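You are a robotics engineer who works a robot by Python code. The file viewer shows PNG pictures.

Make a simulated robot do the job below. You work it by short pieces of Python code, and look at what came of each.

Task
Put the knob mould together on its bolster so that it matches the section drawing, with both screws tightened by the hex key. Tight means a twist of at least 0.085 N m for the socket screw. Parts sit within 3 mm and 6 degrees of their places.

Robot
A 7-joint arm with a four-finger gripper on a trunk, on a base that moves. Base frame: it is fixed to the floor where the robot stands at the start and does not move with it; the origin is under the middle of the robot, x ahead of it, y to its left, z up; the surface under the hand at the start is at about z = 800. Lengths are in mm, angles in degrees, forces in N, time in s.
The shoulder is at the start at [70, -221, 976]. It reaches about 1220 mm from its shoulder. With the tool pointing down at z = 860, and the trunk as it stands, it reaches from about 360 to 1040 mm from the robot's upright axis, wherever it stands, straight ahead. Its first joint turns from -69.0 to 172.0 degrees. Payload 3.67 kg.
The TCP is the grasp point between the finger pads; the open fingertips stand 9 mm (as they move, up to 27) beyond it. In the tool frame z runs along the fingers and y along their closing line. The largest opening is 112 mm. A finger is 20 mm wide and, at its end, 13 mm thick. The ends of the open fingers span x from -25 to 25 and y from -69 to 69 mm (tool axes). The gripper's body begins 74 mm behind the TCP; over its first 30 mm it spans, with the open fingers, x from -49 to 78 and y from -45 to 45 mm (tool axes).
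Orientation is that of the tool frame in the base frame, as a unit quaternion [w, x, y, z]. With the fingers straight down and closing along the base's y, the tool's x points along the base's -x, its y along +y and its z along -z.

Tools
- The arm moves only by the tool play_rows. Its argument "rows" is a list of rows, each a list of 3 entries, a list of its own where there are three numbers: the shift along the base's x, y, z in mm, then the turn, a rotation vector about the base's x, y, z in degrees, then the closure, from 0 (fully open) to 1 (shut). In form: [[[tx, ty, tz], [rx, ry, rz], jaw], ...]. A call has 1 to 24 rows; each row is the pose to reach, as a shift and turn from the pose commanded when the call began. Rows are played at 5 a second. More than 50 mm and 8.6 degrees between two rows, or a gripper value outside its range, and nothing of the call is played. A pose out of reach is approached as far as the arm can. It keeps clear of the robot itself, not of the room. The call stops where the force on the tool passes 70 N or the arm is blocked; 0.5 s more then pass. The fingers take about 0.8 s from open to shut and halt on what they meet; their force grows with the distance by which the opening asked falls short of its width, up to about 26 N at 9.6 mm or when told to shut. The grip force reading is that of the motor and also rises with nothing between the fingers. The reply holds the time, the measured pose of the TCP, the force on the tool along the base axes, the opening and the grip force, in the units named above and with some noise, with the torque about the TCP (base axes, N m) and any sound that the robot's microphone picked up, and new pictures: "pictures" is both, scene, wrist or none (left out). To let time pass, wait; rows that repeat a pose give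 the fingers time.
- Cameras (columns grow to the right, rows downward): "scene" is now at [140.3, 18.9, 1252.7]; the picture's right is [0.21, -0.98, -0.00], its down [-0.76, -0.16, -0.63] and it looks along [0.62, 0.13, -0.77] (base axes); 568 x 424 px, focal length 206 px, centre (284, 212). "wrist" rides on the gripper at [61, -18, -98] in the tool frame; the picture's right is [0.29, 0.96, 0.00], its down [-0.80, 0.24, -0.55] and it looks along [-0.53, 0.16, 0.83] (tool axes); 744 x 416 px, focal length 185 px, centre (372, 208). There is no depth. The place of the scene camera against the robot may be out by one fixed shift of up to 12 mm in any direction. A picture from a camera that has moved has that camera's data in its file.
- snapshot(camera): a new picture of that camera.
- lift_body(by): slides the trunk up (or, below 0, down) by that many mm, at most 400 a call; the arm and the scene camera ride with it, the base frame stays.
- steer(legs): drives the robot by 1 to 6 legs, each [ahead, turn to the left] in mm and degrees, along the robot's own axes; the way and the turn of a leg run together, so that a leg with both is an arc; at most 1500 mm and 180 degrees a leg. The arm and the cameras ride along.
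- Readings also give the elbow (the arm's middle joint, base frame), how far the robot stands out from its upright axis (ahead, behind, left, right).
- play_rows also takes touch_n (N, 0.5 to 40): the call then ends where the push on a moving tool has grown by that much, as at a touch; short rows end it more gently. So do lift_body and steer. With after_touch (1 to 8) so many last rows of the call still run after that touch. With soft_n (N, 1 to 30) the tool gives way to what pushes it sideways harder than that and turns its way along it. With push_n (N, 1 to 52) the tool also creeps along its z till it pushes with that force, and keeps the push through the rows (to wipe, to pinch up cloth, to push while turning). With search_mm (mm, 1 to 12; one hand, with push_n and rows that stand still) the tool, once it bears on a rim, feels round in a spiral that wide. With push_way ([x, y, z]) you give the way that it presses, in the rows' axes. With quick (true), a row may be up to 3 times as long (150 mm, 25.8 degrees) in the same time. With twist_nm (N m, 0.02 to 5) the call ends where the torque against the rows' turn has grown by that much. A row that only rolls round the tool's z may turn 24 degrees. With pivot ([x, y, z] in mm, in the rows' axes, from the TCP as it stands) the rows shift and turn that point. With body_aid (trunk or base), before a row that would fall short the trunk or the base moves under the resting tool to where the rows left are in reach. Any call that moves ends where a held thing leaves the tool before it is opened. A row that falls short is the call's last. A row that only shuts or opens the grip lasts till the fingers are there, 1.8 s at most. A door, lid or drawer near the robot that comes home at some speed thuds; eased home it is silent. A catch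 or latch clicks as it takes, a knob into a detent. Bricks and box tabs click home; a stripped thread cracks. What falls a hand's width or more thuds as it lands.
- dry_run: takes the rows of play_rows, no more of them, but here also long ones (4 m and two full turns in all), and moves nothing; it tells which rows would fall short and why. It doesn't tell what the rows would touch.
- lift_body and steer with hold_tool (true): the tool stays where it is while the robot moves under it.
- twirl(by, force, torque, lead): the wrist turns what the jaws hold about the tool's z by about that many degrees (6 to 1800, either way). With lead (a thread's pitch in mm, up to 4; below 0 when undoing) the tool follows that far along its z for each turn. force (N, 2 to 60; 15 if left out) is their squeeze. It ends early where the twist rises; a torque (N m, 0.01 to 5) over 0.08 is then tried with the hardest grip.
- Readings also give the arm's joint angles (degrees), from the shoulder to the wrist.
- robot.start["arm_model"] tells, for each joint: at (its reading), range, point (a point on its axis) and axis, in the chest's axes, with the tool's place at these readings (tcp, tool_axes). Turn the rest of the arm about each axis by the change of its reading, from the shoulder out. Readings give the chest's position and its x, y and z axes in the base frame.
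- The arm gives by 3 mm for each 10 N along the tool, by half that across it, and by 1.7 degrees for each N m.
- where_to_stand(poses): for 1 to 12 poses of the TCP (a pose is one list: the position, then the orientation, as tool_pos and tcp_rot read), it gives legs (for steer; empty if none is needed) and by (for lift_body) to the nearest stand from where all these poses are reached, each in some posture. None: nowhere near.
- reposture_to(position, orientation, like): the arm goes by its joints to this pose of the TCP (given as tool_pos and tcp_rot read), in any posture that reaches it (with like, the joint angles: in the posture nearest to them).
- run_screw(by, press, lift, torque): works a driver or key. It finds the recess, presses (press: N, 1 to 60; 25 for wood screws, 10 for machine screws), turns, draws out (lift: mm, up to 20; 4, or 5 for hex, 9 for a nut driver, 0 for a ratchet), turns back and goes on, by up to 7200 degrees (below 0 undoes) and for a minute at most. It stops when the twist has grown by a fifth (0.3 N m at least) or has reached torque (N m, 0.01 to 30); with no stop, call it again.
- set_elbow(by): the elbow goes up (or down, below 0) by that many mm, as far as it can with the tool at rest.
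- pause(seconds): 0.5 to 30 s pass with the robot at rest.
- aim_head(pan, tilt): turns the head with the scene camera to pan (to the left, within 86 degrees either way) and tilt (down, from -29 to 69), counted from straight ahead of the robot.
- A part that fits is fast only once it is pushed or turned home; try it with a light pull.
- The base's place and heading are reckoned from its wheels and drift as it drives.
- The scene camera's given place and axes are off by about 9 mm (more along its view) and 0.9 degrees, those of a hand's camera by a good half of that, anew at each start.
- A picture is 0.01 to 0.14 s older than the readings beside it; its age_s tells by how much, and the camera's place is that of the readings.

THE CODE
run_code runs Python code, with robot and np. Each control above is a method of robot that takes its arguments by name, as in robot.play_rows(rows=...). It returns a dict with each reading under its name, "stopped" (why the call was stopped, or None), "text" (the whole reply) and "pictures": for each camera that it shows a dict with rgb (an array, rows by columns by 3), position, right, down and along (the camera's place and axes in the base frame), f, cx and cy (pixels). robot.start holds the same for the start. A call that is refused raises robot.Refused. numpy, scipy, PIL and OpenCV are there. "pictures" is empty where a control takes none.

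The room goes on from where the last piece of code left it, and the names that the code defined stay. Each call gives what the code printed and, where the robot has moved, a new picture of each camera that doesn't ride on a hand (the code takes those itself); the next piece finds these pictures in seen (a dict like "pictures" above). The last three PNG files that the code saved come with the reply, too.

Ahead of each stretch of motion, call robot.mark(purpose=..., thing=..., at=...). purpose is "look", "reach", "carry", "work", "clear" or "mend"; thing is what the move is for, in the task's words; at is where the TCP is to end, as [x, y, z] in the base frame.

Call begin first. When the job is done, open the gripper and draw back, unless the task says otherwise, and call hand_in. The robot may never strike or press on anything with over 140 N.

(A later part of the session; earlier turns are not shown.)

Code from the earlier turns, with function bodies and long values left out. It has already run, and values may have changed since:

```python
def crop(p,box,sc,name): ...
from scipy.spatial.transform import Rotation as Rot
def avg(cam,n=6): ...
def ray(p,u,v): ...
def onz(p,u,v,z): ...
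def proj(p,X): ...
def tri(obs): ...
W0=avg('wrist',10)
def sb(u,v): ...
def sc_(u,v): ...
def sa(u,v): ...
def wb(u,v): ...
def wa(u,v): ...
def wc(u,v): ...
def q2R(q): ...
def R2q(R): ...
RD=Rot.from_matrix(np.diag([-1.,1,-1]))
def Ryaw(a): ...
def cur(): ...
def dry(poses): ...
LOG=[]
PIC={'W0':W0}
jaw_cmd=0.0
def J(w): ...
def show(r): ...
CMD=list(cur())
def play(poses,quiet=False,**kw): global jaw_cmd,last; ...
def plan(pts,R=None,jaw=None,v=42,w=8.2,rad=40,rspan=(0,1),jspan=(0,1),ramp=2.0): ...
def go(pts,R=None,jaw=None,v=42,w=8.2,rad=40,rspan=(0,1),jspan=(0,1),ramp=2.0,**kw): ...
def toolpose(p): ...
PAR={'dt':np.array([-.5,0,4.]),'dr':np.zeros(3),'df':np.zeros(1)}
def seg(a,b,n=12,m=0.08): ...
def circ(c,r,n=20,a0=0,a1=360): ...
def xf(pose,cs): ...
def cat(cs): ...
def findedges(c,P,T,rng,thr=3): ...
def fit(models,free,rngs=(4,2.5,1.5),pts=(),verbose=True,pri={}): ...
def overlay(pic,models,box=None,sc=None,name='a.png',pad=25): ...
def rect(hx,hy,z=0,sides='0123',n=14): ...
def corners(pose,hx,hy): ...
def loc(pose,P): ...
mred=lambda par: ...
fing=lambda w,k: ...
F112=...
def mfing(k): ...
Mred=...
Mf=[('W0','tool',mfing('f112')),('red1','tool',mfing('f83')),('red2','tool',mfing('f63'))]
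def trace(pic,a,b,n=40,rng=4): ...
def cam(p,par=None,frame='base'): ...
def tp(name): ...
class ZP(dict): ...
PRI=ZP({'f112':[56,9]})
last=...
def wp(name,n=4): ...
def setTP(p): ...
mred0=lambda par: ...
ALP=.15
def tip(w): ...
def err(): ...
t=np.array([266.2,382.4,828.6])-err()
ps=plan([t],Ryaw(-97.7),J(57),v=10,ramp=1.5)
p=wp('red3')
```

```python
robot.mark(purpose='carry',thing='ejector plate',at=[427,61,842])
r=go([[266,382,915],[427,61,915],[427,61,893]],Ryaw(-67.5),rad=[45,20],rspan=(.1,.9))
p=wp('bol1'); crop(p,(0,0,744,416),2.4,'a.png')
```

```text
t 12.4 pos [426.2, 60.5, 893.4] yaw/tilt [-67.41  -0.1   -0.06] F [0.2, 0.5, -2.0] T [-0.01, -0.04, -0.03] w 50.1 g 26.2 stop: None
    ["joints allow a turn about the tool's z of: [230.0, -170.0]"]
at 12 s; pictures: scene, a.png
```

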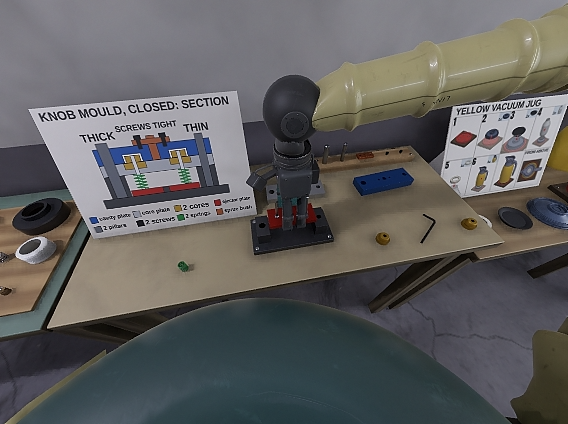

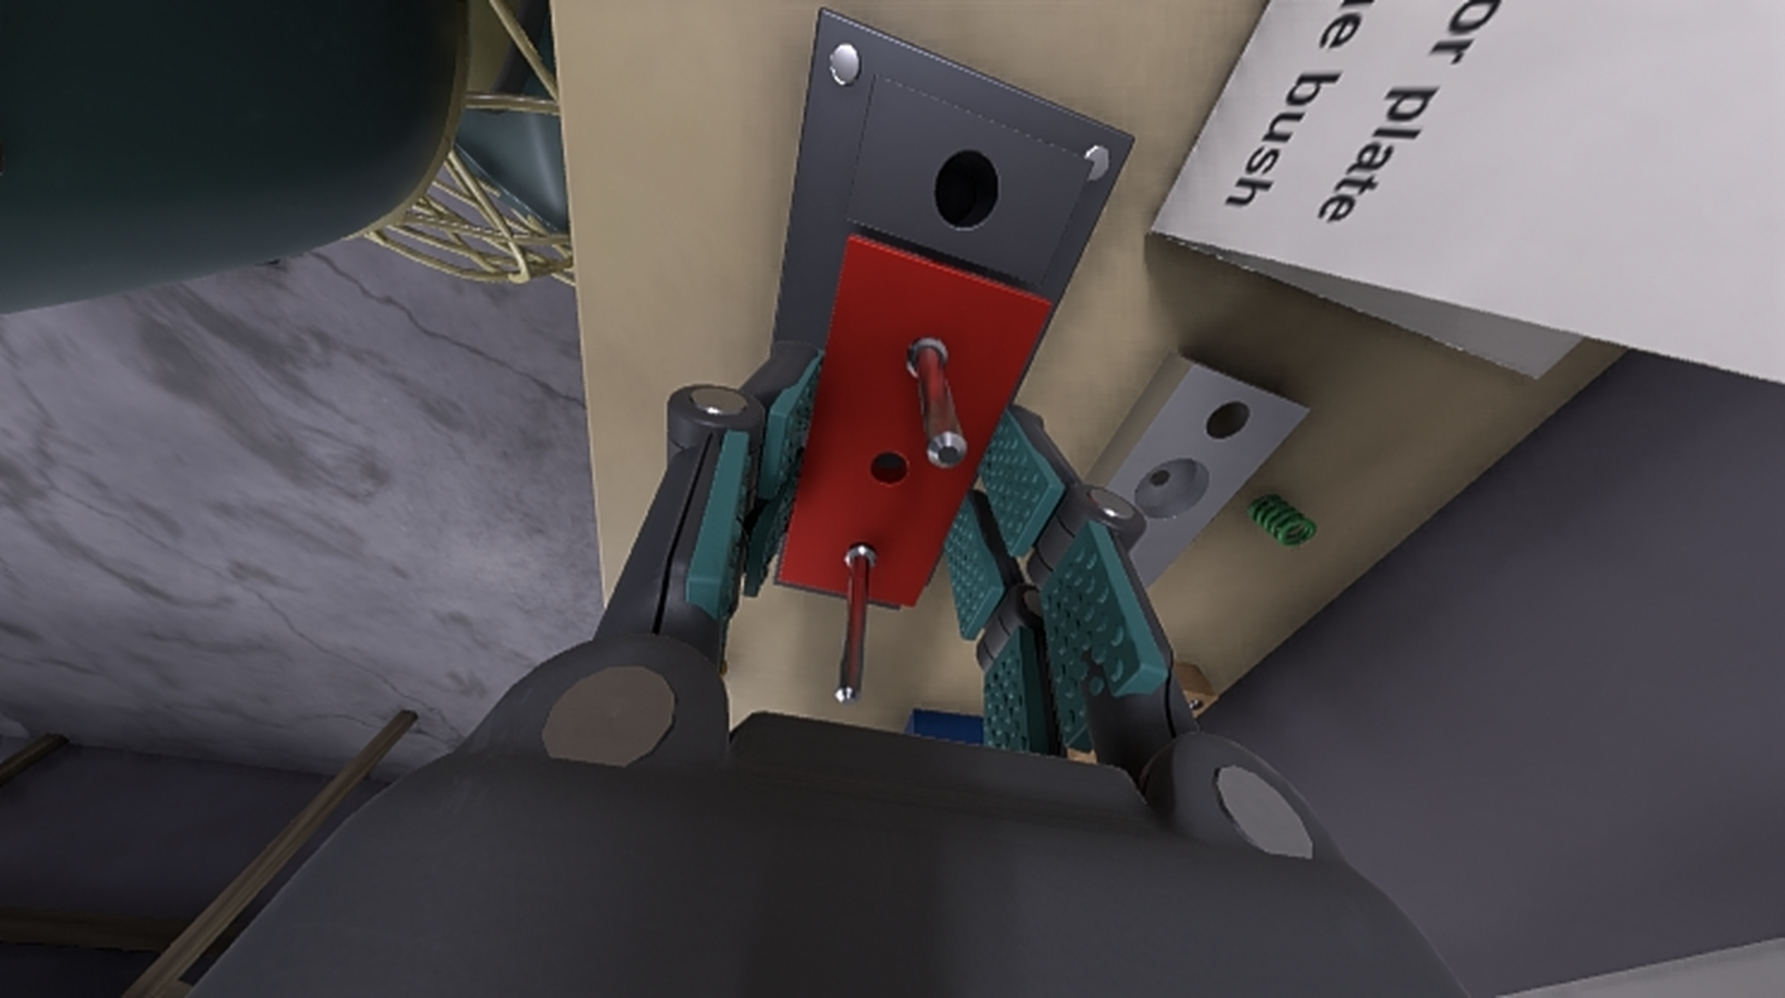

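```python
c=cam('bol1')
for u,v,z in[(820,8,814),(1135,136,814),(966,188,849),(876,73,849),(846,217,849),(1093,159,849),(844,63,815),(1196,361,818),(1310,409,818),(1227,419,818),(1171,487,818),(1298,530,825),(1266,510,801)]: print(onz(c,u/2.4,v/2.4,z).round(1))
# bolS: base half depth, base half length, riser height, rL, rR, hole half spacing
PAR['bolS']=np.array([48,100,35,8.3,6.3,70.])
def mbol_a(par):
    a,b,h,rl,rr,s=par['bolS']
    return xf(par['bol'],[seg((-a,b,-h),(a,b,-h),16),seg((-a,b,-h),(-a,10,-h),14),seg((a,b,-h),(a,45,-h),12),circ((0,s,0),rl,24)])
def mbol_0(par):
    a,b,h,rl,rr,s=par['bolS']
    return xf(par['bol'],[seg((-a,b,-h),(-a,-b,-h),16),seg((a,b,-h),(a,-b,-h),16),circ((0,s,0),rl,12),circ((0,-s,0),rr,12)])
PAR['redH']=np.array([426.2,60.3,874.3,22.6,0,0])
fit([('bol1','base',mbol_a)],{'bol':10,'bolS':[5,1,.5,.5,.1,.1]},rngs=(6,4,2))
mredH=lambda par: mred0({**par,'red':par['redH']})
fit([('bol1','base',mredH)],{'redH':[10,10,10,3,.3,.3]})
PAR['red']=np.array([266.1,382.3,808.8,-7.6])
Mb=[('bol1','base',mbol_a),('W0','base',mbol_0),('bol1','base',mredH)]
PRI.update(bolS=[48,100,35,8.3,6.3,70],redS=[25,54,5.2])
fit(Mred+Mf+Mb,{'dt':3,'dr':.4,'red':50,'redS':[.1,1,1],'f83':2,'f63':2,'f112':.3,'bol':10,'bolS':[5,1,.5,.5,.5,.3],'redH':[10,10,10,3,.3,.3],**{'e_'+k:[.4,.4,.4,.12,.12,.12] for k in('W0','red1','red2','bol1')}},pts=[F112],pri=PRI,rngs=(2.5,1.5))
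overlay('bol1',Mb);overlay('W0',Mb,name='b.png')
```

```text
[343.  133.3 814. ]
[433.3 171.1 814. ]
[399.  125.3 849. ]
[367.7 128.  849. ]
[378.6 100.8 849. ]
[419.6 149.6 849. ]
[354.6 128.4 815. ]
[507.9 144.8 818. ]
[561.8 163.3 818. ]
[539.6 139.8 818. ]
[551.  106.9 818. ]
[611.  130.6 825. ]
[617.9 129.4 801. ]
bol [426.99  60.86 845.93  22.82] +- [0.25 0.32 2.77 0.08]
bolS [50.39 99.97 34.94  8.36  6.3  70.  ] +- [0.85 0.49 0.46 0.16 0.1  0.1 ]
rms [('bol1', 65, 0.24)]
redH [426.12  60.28 876.34  22.34  -0.7   -0.23] +- [0.06 0.05 0.18 0.1  0.18 0.24]
rms [('bol1', 63, 0.66)]
dt [-0.28  1.07  3.2 ] +- [0.23 0.24 0.21]
dr [ 0.45 -0.33  0.42] +- [0.1  0.09 0.06]
red [266.08 381.79 807.92  -7.68] +- [0.28 0.31 0.52 0.11]
redS [24.96 54.42  5.15] +- [0.06 0.13 0.06]
f83 [41.68 20.52] +- [0.17 0.47]
f63 [31.77 24.38] +- [0.14 0.49]
f112 [55.95  9.11] +- [0.15 0.25]
bol [426.89  60.18 848.76  22.4 ] +- [0.38 0.43 0.76 0.09]
bolS [49.81 99.71 35.69  8.17  5.82 70.03] +- [0.14 0.25 0.43 0.05 0.14 0.19]
redH [426.67  59.64 875.26  22.21  -1.26  -0.41] +- [0.38 0.4  0.51 0.14 0.2  0.24]
e_W0 [-0.14  0.12 -0.36  0.01  0.11  0.1 ] +- [0.36 0.37 0.34 0.09 0.1  0.07]
e_red1 [ 0.18  0.3   0.49 -0.07 -0.01 -0.01] +- [0.29 0.29 0.3  0.11 0.11 0.1 ]
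e_red2 [-0.34 -0.18 -0.29 -0.03 -0.01 -0.  ] +- [0.28 0.28 0.31 0.11 0.11 0.09]
e_bol1 [ 0.3  -0.23  0.16  0.09  0.09 -0.19] +- [0.34 0.34 0.38 0.11 0.1  0.09]
rms [('red1', 64, 0.17), ('red2', 64, 0.21), ('W0', 41, 0.32), ('W0', 24, 0.27), ('red1', 24, 0.13), ('red2', 24, 0.16), ('bol1', 66, 0.25), ('W0', 56, 0.22), ('bol1', 61, 0.59), ('W0', 16, 0.17)]
at 12 s; pictures: a.png, b.png
```

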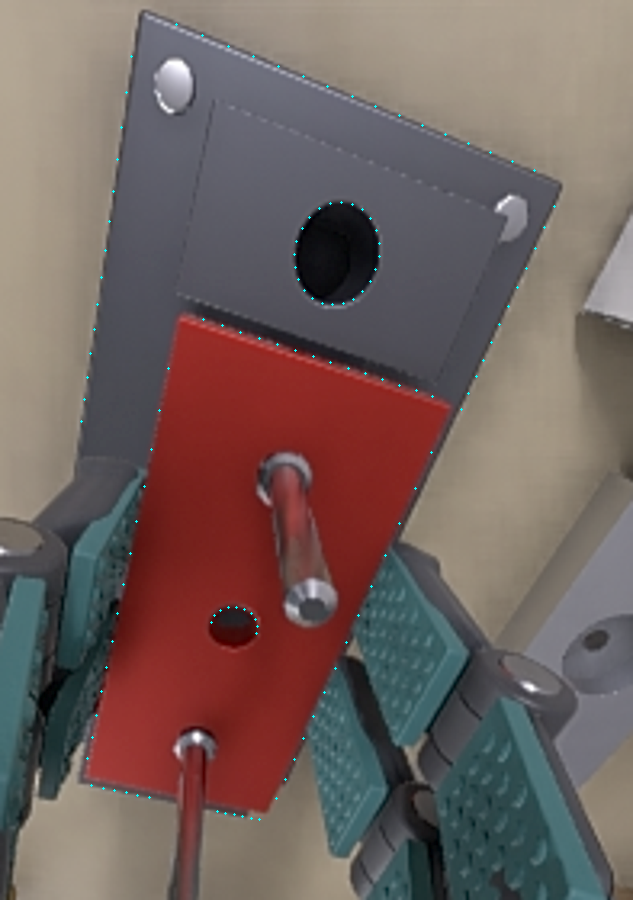

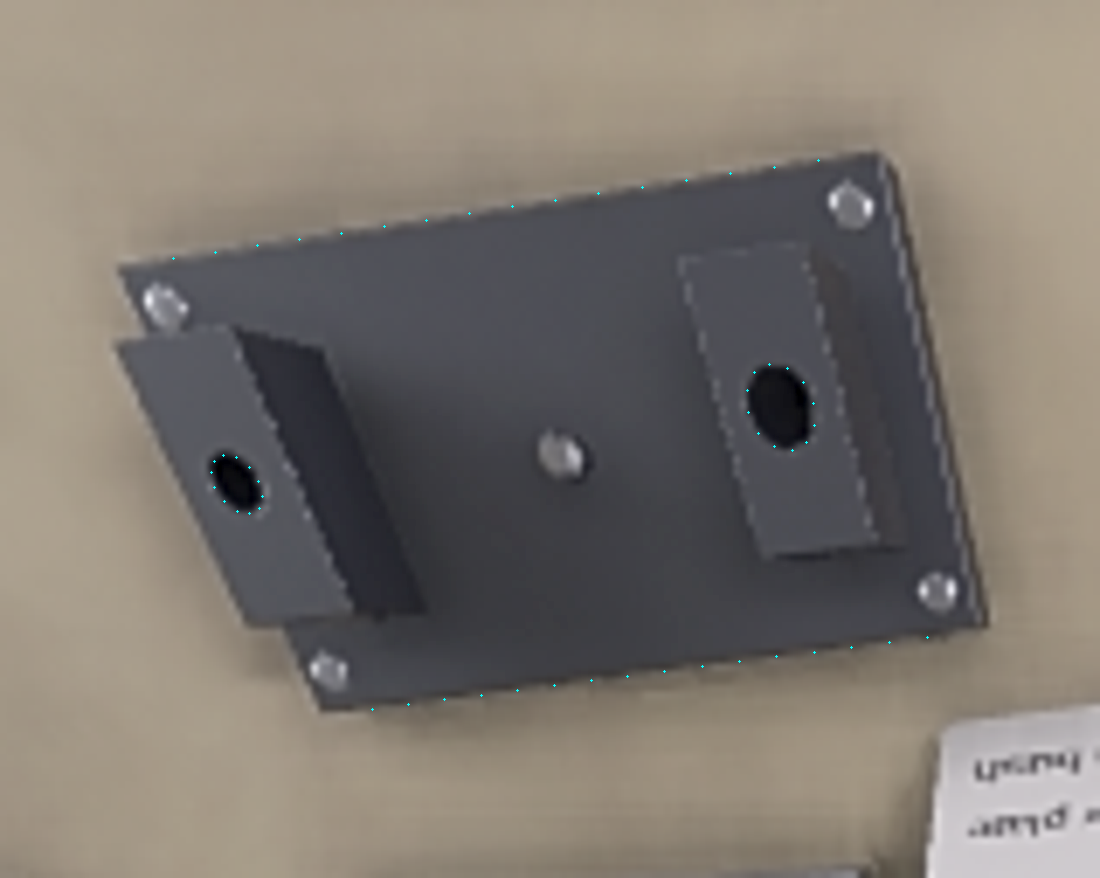

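```python
t=CMD[0]+[.3,.3,0]
r=go([[t[0],t[1],839.5]],Ryaw(-67.6),v=6,touch_n=6)
p=wp('bol2'); crop(p,(200,0,560,300),4,'a.png')
```

```text
t 15.7 pos [425.6, 59.7, 843.0] yaw/tilt [-67.41   0.    -0.  ] F [-0.8, 0.9, -1.4] T [0.01, 0.01, 0.01] w 50.1 g 26.2 stop: stopped in row 11: the force on the tool changed by as much as was asked; the commanded pose now lies on the row's line, as far along as the tool got
    ["joints allow a turn about the tool's z of: [230.0, -170.0]", "stopped in row 11: the force on the tool changed by as much as was asked; the commanded pose now lies on the row's line, as far along as the tool got"]
at 16 s; pictures: scene, a.png
```

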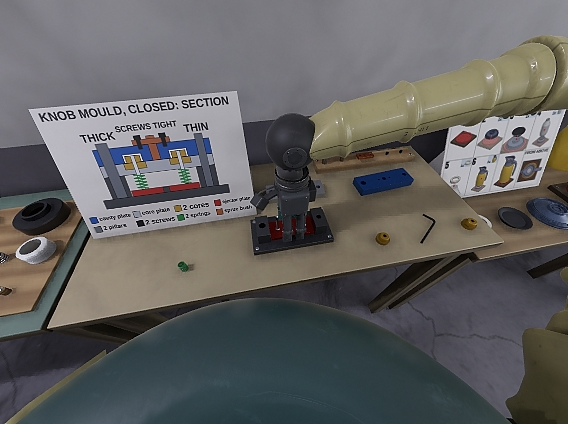

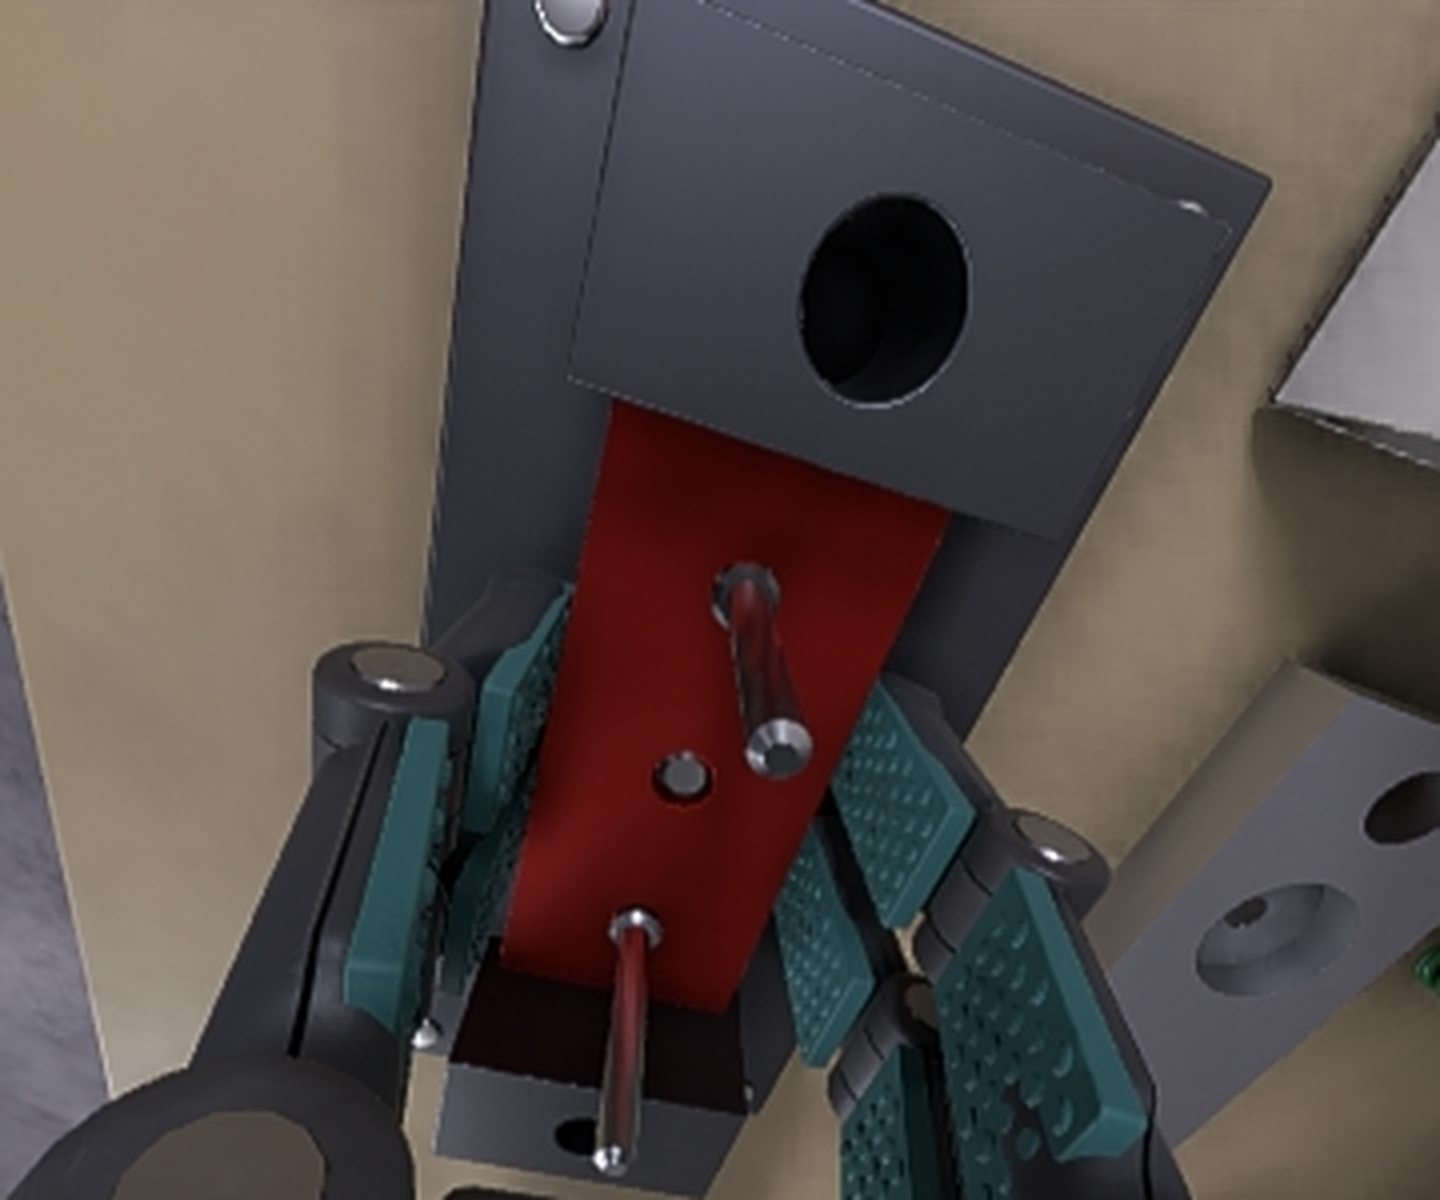

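```python
def mbol_b(par):
    a,b,h,rl,rr,s=par['bolS']
    return xf(par['bol'],[seg((0,b,-h),(a,b,-h),12),seg((-a,85,-h),(-a,20,-h),14),seg((a,b,-h),(a,25,-h),12),circ((0,s,0),rl,24),circ((0,-s,0),rr,8,110,250)])
def mred_b(par):
    a,b,r=par['redS']
    return xf(par['redP'],[seg((-a,48,0),(-a,-b,0),16),seg((a,48,0),(a,-b,0),16),seg((-a,-b,0),(-6,-b,0),5),seg((10,-b,0),(a,-b,0),5),circ((0,0,0),r,10,0,180)])
PAR['redP']=np.array([426,59.5,824,22.5])
fit([('bol2','base',mred_b)],{'redP':10}); fit([('bol2','base',mbol_b)],{'e_bol2':[1,1,1,.1,.1,.1]})
Mb=[('bol1','base',mbol_a),('W0','base',mbol_0),('bol2','base',mbol_b),('bol2','base',mred_b)]
ES=[.4,.4,.4,.12,.12,.12]
FREE={'dt':3,'dr':.4,'red':50,'redS':[.1,1,1],'f83':2,'f63':2,'f112':.3,'bol':10,'bolS':[5,1,1,.5,.5,.3],'redP':10,**{'e_'+k:ES for k in('W0','red1','red2','bol1','bol2')}}
fit(Mred+Mf+Mb,FREE,pts=[F112],pri=PRI,rngs=(2,1.5))
overlay('bol2',Mb)
def rel(X):
    b=PAR['bol']; return Rot.from_euler('z',-b[3],degrees=True).apply(np.array(X)-np.r_[b[:2],0])
def B(u,v,z):
    b=PAR['bol']; return Rot.from_euler('z',b[3],degrees=True).apply([u,v,z])+np.r_[b[:2],0]
print('pins',tri([(cam('red1'),290+438/4.737,70+298/4.737),(cam('red2'),200+762/4,671/4),(cam('W0'),497.3,21.7)]))
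print('spring top',tri([(cam('red1'),290+373/4.737,70+798/4.737),(cam('red2'),200+673/4,1107/4),(cam('red3'),200+506/3,885/3)]))
for n,u,v in[('red1',290+373/4.737,70+798/4.737),('red2',200+673/4,1107/4)]: print(onz(cam(n),u,v,824))
for n,u,v in[('red1',290+374/4.737,70+743/4.737),('red2',200+675/4,1038/4)]: print(onz(cam(n),u,v,799))
crop(W0,(385,0,430,30),20,'b.png')
```

```text
redP [425.95  59.13 823.86  22.46] +- [0.1  0.17 0.18 0.09]
rms [('bol2', 48, 0.46)]
e_bol2 [ 0.85  0.78 -0.05 -0.13 -0.03  0.09] +- [0.05 0.03 0.07 0.04 0.05 0.04]
rms [('bol2', 70, 0.25)]
dt [-0.17  1.34  3.17] +- [0.22 0.21 0.21]
dr [ 0.44 -0.43  0.41] +- [0.09 0.08 0.06]
red [266.12 381.8  807.9   -7.74] +- [0.28 0.3  0.51 0.11]
redS [25.02 54.37  5.03] +- [0.06 0.13 0.06]
f83 [41.59 20.24] +- [0.18 0.47]
f63 [31.72 24.14] +- [0.14 0.5 ]
f112 [55.95  9.14] +- [0.15 0.25]
bol [426.45  59.81 848.96  22.27] +- [0.29 0.33 0.48 0.08]
bolS [49.96 99.85 36.52  8.21  5.88 70.01] +- [0.13 0.22 0.41 0.03 0.11 0.18]
redP [426.37  59.42 823.84  22.5 ] +- [0.32 0.37 0.47 0.12]
e_W0 [-0.21  0.12 -0.28  0.03  0.15  0.06] +- [0.36 0.36 0.33 0.08 0.09 0.06]
e_red1 [ 0.23  0.25  0.46 -0.04 -0.03 -0.02] +- [0.29 0.28 0.3  0.11 0.11 0.1 ]
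e_red2 [-0.36 -0.24 -0.28  0.04 -0.04 -0.  ] +- [0.28 0.28 0.31 0.11 0.11 0.09]
e_bol1 [-0.04 -0.53  0.2   0.06  0.11 -0.21] +- [0.27 0.26 0.29 0.09 0.09 0.08]
e_bol2 [ 0.38  0.4  -0.1  -0.18 -0.03  0.03] +- [0.27 0.26 0.31 0.08 0.08 0.08]
rms [('red1', 64, 0.16), ('red2', 64, 0.2), ('W0', 41, 0.33), ('W0', 24, 0.29), ('red1', 24, 0.12), ('red2', 24, 0.16), ('bol1', 66, 0.26), ('W0', 56, 0.21), ('bol2', 70, 0.19), ('bol2', 51, 0.57), ('W0', 16, 0.18)]
pins (array([270.9000086 , 415.82057572, 862.13927608]), [array([ 0.4, -0.1]), array([ 0.6, -0.4]), array([ 0. , -0.5])])
spring top (array([278.16224057, 281.14884243, 821.03944799]), [array([0.1, 0. ]), array([ 0., -0.]), array([-0.1,  0. ])])
[277.77951951 283.87492559 824.        ]
[277.66081178 285.09326899 824.        ]
[277.87942615 281.98683893 799.        ]
[278.16863025 281.93721531 799.        ]
at 16 s; pictures: a.png, b.png
```

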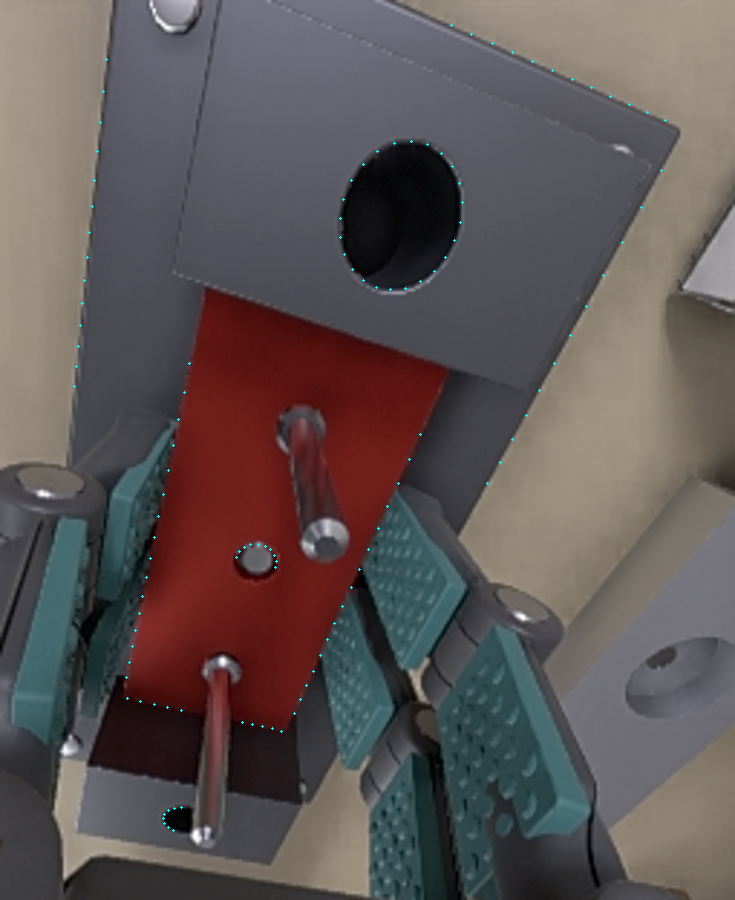

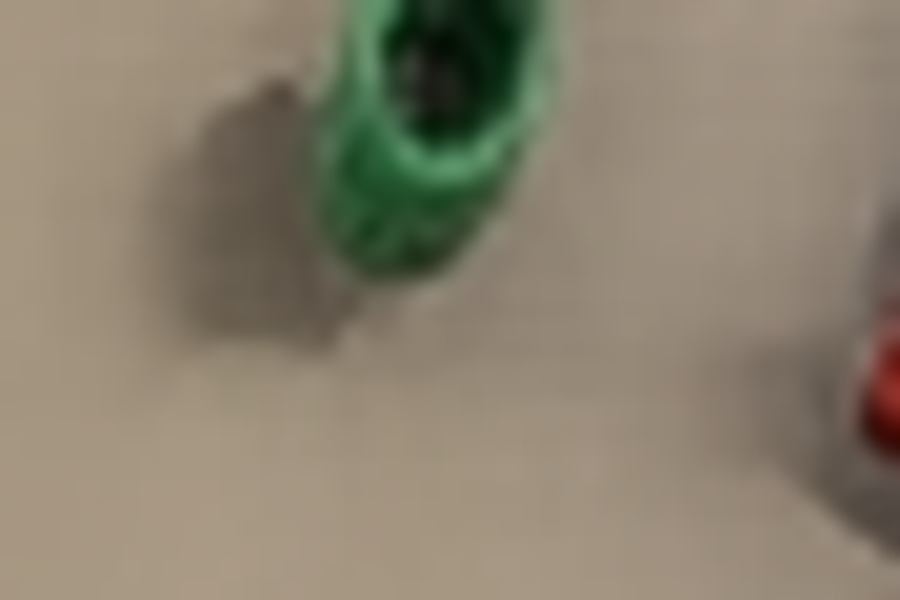

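```python
YW=-67.7
robot.mark(purpose='clear',thing='ejector plate',at=[425.6,59.7,860])
p0=CMD[0].copy()
r=play([(p0+[0,0,-.7],CMD[1],J(60)),(p0+[0,0,-.7],CMD[1],J(62))])
robot.mark(purpose='reach',thing='spring',at=[278,281.5,858])
r=go([[p0[0],p0[1],925],[278,281.5,915],[278,281.5,858]],Ryaw(YW),J(30),rad=[35,40],jspan=(.4,.85))
p=wp('sp1a'); crop(p,(300,90,460,250),7,'a.png')
```

```text
t 17.0 pos [425.5, 60.8, 841.3] yaw/tilt [-67.41   0.    -0.  ] F [0.7, -0.4, -0.6] T [-0.01, 0.02, 0.0] w 62.8 g 0.2 stop: None
    ["joints allow a turn about the tool's z of: [230.0, -170.0]"]
t 19.8 pos [278.3, 284.3, 856.3] yaw/tilt [-67.73  -0.06   0.1 ] F [-0.7, 0.4, 0.1] T [0.03, 0.03, 0.0] w 29.7 g 0.1 stop: None
    ["joints allow a turn about the tool's z of: [150.0, -190.0]"]
at 20 s; pictures: scene, a.png
```

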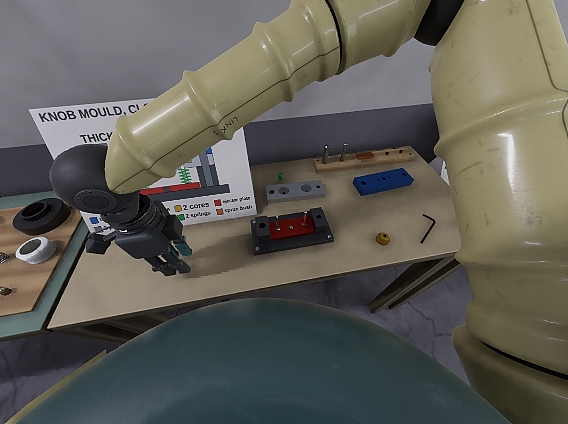

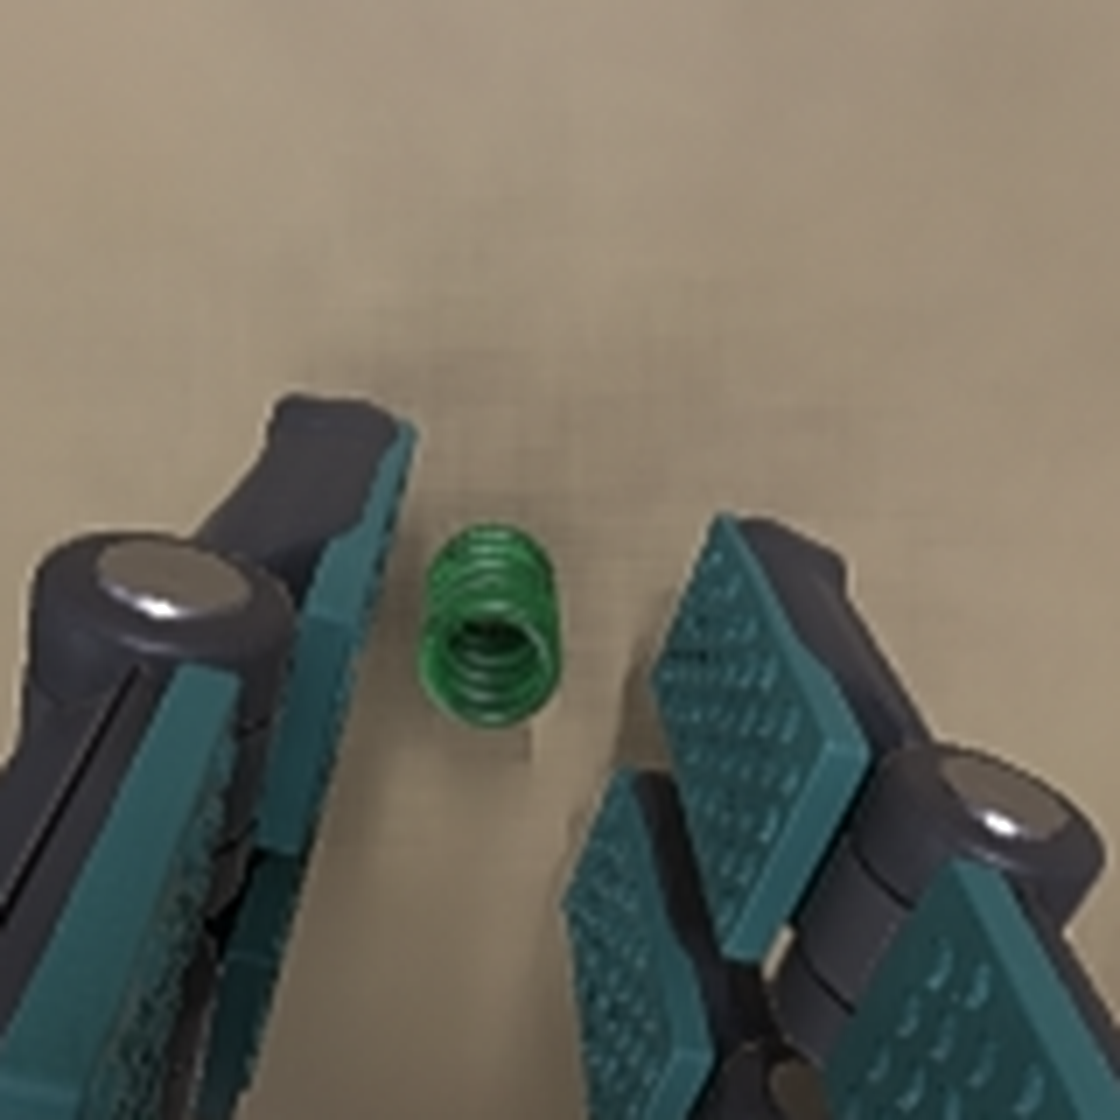

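```python
def outline(c,P,r,h,n=12,top=True,bot=True,sides=False,full=False,span=80):
    # silhouette of an upright cylinder with base centre P, seen from camera c
    d=c['position'][:2]-np.array(P[:2]); a=np.degrees(np.arctan2(d[1],d[0])); out=[]
    if top: out.append(circ(np.add(P,[0,0,h]),r,n,a+180-span,a+180+span) if not full else circ(np.add(P,[0,0,h]),r,2*n))
    if bot: out.append(circ(P,r,n,a-span+5,a+span-5))
    if sides:
        b=np.degrees(np.arccos(r/np.linalg.norm(d)))
        for s in(-1,1):
            o=np.array(P)+r*np.array([np.cos(np.radians(a+s*b)),np.sin(np.radians(a+s*b)),0]); out.append(seg(o,o+[0,0,h],n))
    return out
PAR['sp']=np.array([278,281.5,799.]);PAR['spS']=np.array([8,23.])
def msp(n,k='sp'): return (n,'base',lambda par:outline(cam(n),par[k],*par['spS']))
M=[msp('sp1a'),msp('red2'),msp('red1')]
fit(M,{'sp':[5,5,1],'spS':3,'e_sp1a':ES})
overlay('sp1a',M)
def intool(name,X):
    t,R=PIC[name]['TP']; e=PAR['e_'+name]; return (Rot.from_rotvec(e[3:],degrees=True)*R).inv().apply(np.array(X)-t-e[:3])
print(intool('sp1a',PAR['sp']),err())
```

```text
sp [278.18 282.35 799.89] +- [0.1  0.39 0.42]
spS [ 7.51 22.71] +- [0.09 0.31]
e_sp1a [ 0.21 -1.32  0.46 -0.05 -0.1   0.  ] +- [0.18 0.28 0.36 0.12 0.11 0.12]
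rms [('sp1a', 24, 0.5), ('red2', 24, 0.27), ('red1', 24, 0.2)]
[-0.29499675 -0.61646741 56.89791241] [ 0.3  2.8 -1.7]
at 20 s; pictures: a.png
```

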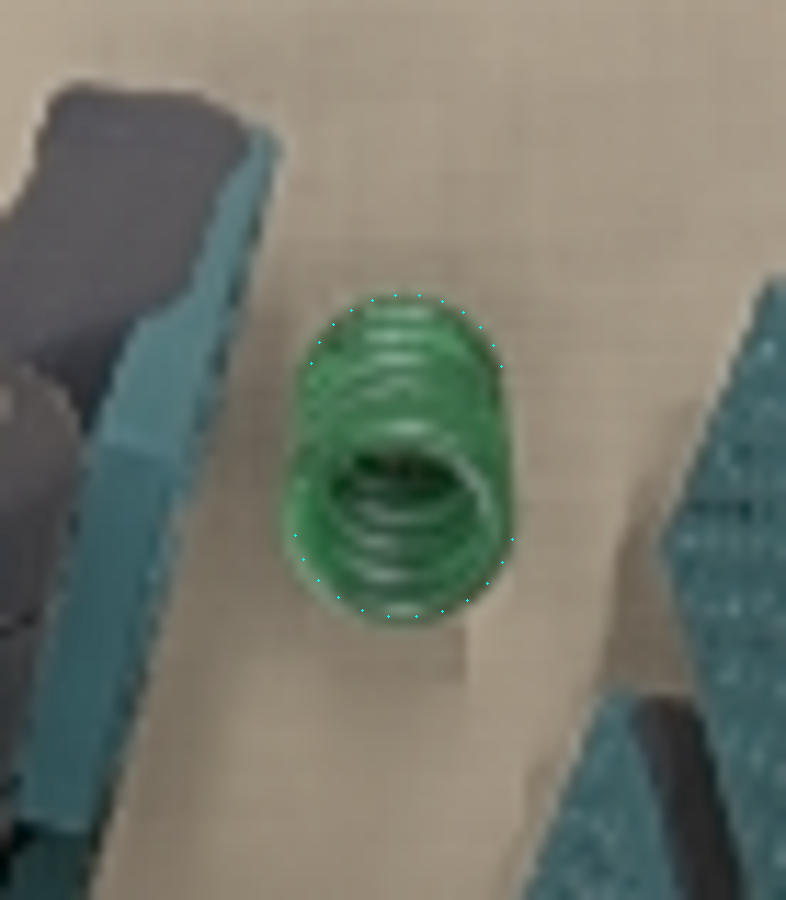

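```python
CMD[0]=CMD[0]+[.5,1.0,-1.0]
def play(poses,quiet=False,**kw):
    global last,jaw_cmd
    p,R=CMD
    rows=[[[float(x) for x in np.array(P)-p],[float(x) for x in (Q*R.inv()).as_rotvec(degrees=True)],float(j)] for P,Q,j in poses]
    r=robot.play_rows(rows=rows,**kw); last=r; LOG.append(r)
    jaw_cmd=poses[-1][2]
    import re
    m=re.search(r'in row (\d+)',r['stopped'] or '')
    if 'soft_n' in kw or 'search_mm' in kw or ('after_touch' in kw and m): CMD[:]=cur()
    elif m:
        i=int(m.group(1))-1; a,A=(p,R) if i==0 else poses[i-1][:2]; b,Bq=poses[i][:2]; d=np.array(b)-a; n=np.linalg.norm(d); jaw_cmd=poses[i][2]
        c,C=cur(); rv=(Bq*A.inv()).as_rotvec(); nr=np.linalg.norm(rv)
        CMD[:]=[a+(d*((c-a)@d)/n**2 if n>1e-6 else 0),Rot.from_rotvec(rv*((C*A.inv()).as_rotvec()@rv)/nr**2)*A if nr>.01 else Bq]
    elif r['stopped']: CMD[:]=cur()
    else: CMD[:]=[np.array(poses[-1][0],float),poses[-1][1]]
    if 'push_n' in kw: CMD[0]=np.r_[CMD[0][:2],cur()[0][2]]
    if not quiet: show(r); print('    cmd',CMD[0].round(1))
    return r
U=np.array([np.cos(np.radians(22.3)),np.sin(np.radians(22.3)),0]);V=np.array([-U[1],U[0],0]);Z=np.array([0,0,1.])
def aim(name,X,off=(0,0),z=None,R=None):
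    # commanded position that brings the seen point X to tool offset off
    R=R if R is not None else CMD[1]
    t=CMD[0]+(np.array(X)-PIC[name]['TP'][0]-PAR['e_'+name][:3])-R.apply([off[0],off[1],0])
    if z is not None: t[2]=z
    return t
t=aim('sp1a',PAR['sp'],(15,0),833)
robot.mark(purpose='reach',thing='spring',at=t.round(1).tolist())
r=play(plan([t+8*Z,t],None,J(24),v=14,ramp=1.5,rad=6)+[(t,CMD[1],J(10))])
p=wp('sp1b'); crop(p,(300,90,460,250),6,'a.png')
```

```text
t 21.4 pos [284.5, 269.0, 833.3] yaw/tilt [-67.73  -0.03   0.25] F [0.0, 0.4, -0.4] T [-0.01, 0.03, 0.02] w 15.7 g 15.7 stop: None
    ["joints allow a turn about the tool's z of: [150.0, -190.0]"]
    cmd [283.9 268.1 833. ]
at 21 s; pictures: scene, a.png
```

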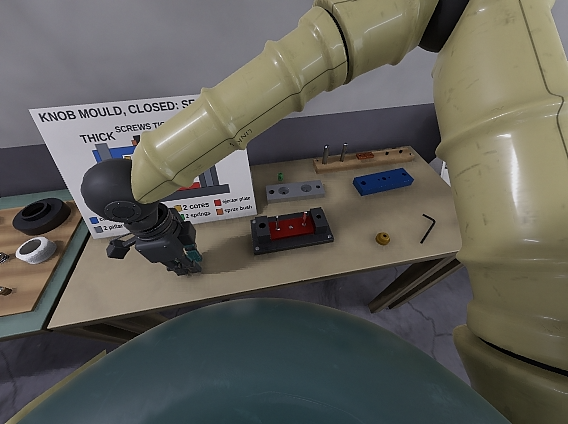

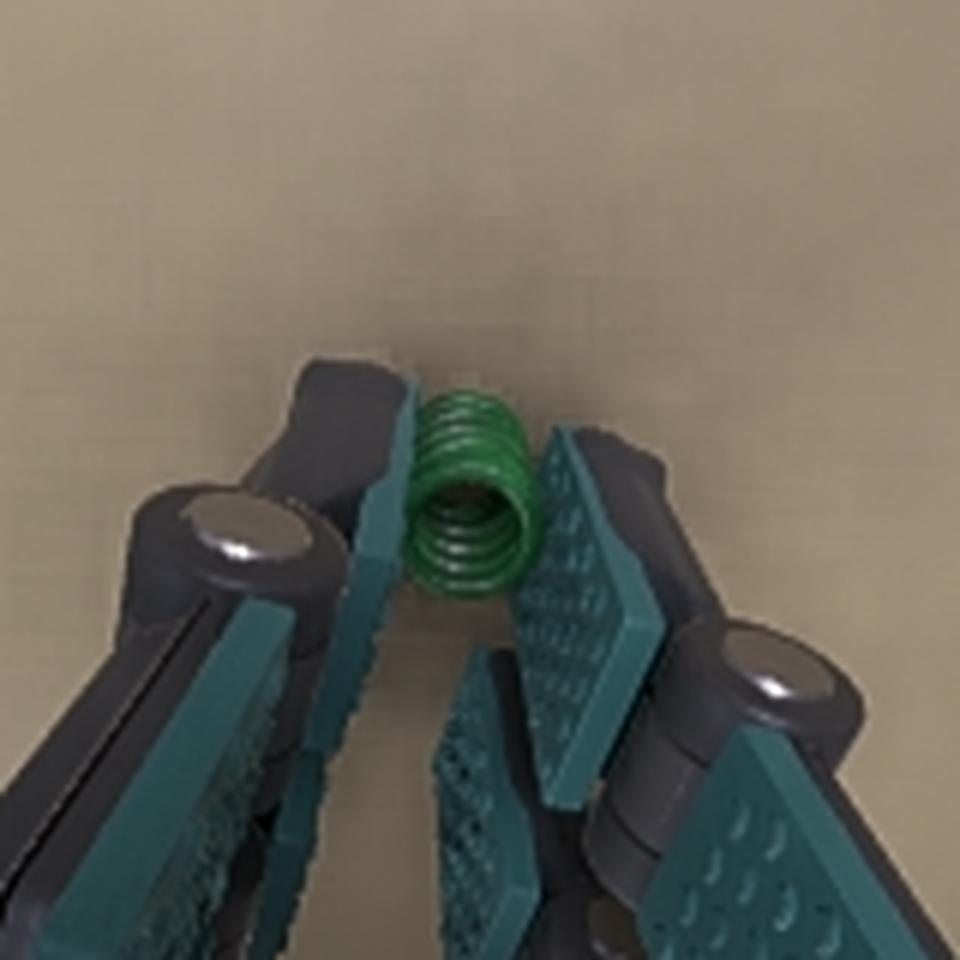

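```python
PAR['spS']=np.array([7.8,23.]);fit([msp('sp1b')],{'sp':[5,5,.2],'spS':[.3,1]}); so=intool('sp1b',PAR['sp']); print(so)
t=B(0,34,916)-V*so[0]
robot.mark(purpose='carry',thing='spring',at=[t[0],t[1],857])
p0=CMD[0].copy()
r=go([[p0[0],p0[1],935],t+19*Z,t],rad=[60,15])
p=wp('sp1c'); crop(p,(290,50,490,270),5,'a.png')
```

```text
sp [278.27 284.39 799.86] +- [0.14 0.15 0.2 ]
spS [ 7.19 21.62] +- [0.13 0.63]
rms [('sp1b', 20, 0.59)]
[16.541791   -0.11161017 33.73201943]
t 23.9 pos [419.6, 76.8, 914.6] yaw/tilt [-67.73  -0.06   0.1 ] F [-0.2, -0.8, 0.7] T [0.01, 0.01, 0.0] w 15.7 g 15.1 stop: None
    ["joints allow a turn about the tool's z of: [220.0, -170.0]"]
    cmd [419.8  76.  916. ]
at 24 s; pictures: scene, a.png
```

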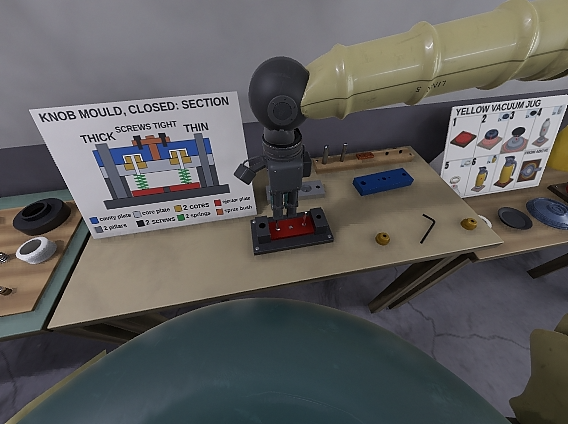

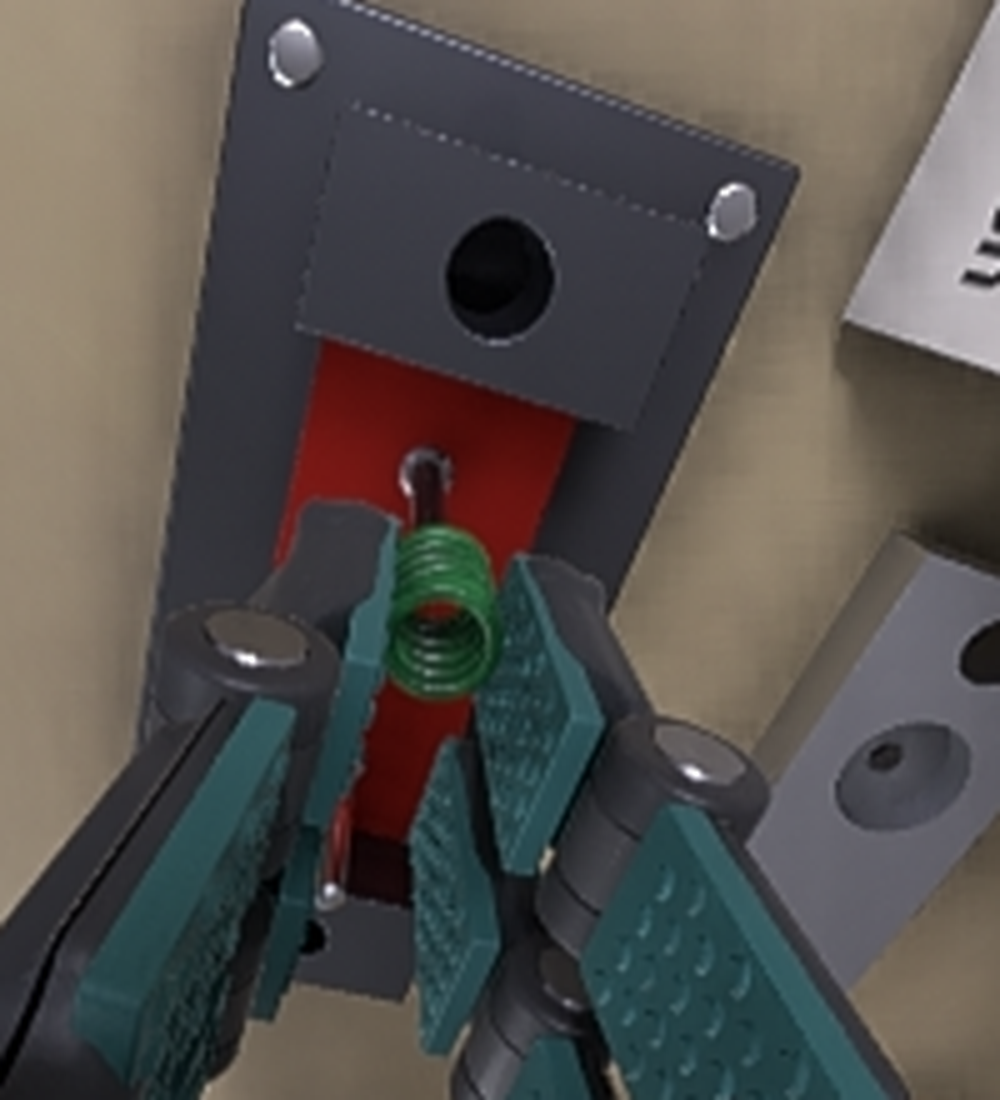

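```python
print(rel(onz(cam('sp1c'),290+426/5,50+473/5,823.5)),rel(onz(cam('sp1c'),290+500/5,50+279/5,849)))
print(tri([(cam('bol1'),1282/2.4,520/2.4),(cam('W0'),1487/5,845/5)]))
t=CMD[0].copy()
r=go([[t[0],t[1],856.5]],v=8,touch_n=3)
p=wp('sp1d'); crop(p,(240,0,560,300),3,'a.png')
```

```text
[ -0.71603472  34.15465043 823.5       ] [ -0.35839356  71.09619423 849.        ]
(array([616.83001762, 128.51904838, 810.87927651]), [array([ 0.1, -0.2]), array([-0.1,  0. ])])
t 27.1 pos [420.0, 76.7, 860.7] yaw/tilt [-67.73  -0.03   0.25] F [0.7, 0.7, 0.2] T [0.0, -0.01, 0.0] w 15.7 g 15.4 stop: stopped in row 10: the force on the tool changed by as much as was asked; the commanded pose now lies on the row's line, as far along as the tool got
    ["joints allow a turn about the tool's z of: [220.0, -170.0]", "stopped in row 10: the force on the tool changed by as much as was asked; the commanded pose now lies on the row's line, as far along as the tool got"]
    cmd [419.8  76.  860.7]
at 27 s; pictures: scene, a.png
```

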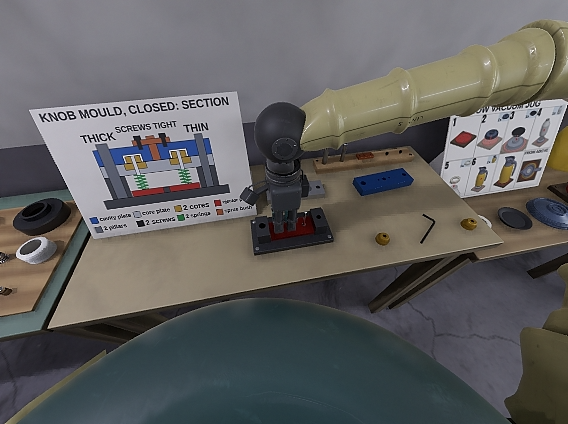

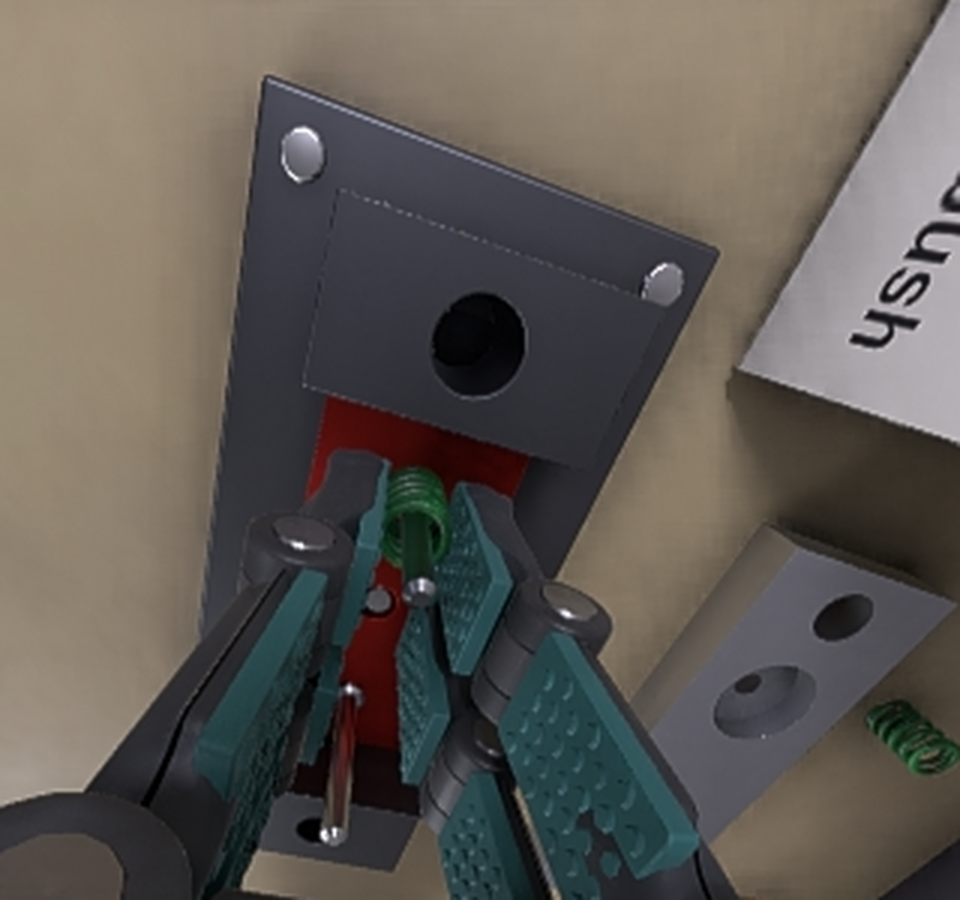

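```python
c=cam('sp1d'); print('poster corner',rel(onz(c,240+735/3,370/3,800)))
a=onz(c,240+932/3,754/3,822); b=onz(c,240+889/3,718/3,800); print(a,b,rel(a))
sp2=np.array([617,128.5,799.5]); PAR['sp']=sp2.copy()
p0=CMD[0].copy()
robot.mark(purpose='clear',thing='spring',at=[p0[0],p0[1],915])
r=play([(p0-Z,CMD[1],J(26)),(p0-Z,CMD[1],J(28))],quiet=True)
R=Ryaw(0); t=sp2-R.apply([-15,0,0]); t[2]=858
robot.mark(purpose='reach',thing='spring',at=t.round(1).tolist())
r=go([[p0[0],p0[1],925],t+55*Z,t],R,J(32),rad=[20,40],rspan=(.17,.95))
p=wp('sp2a'); crop(p,(300,90,460,250),6,'a.png')
```

```text
poster corner [ 74.36590417  80.58009279 800.        ]
[611.66454452 129.7181481  822.        ] [616.8542762  128.94878837 800.        ] [197.89524983  -5.49717882 822.        ]
t 30.6 pos [602.7, 128.7, 856.9] yaw/tilt [-0.34 -0.    0.23] F [0.6, 0.7, 0.2] T [-0.03, -0.01, 0.0] w 31.0 g 0.0 stop: None
    ["joints allow a turn about the tool's z of: [300.0, -80.0]"]
    cmd [602.  128.5 858. ]
at 31 s; pictures: scene, a.png
```

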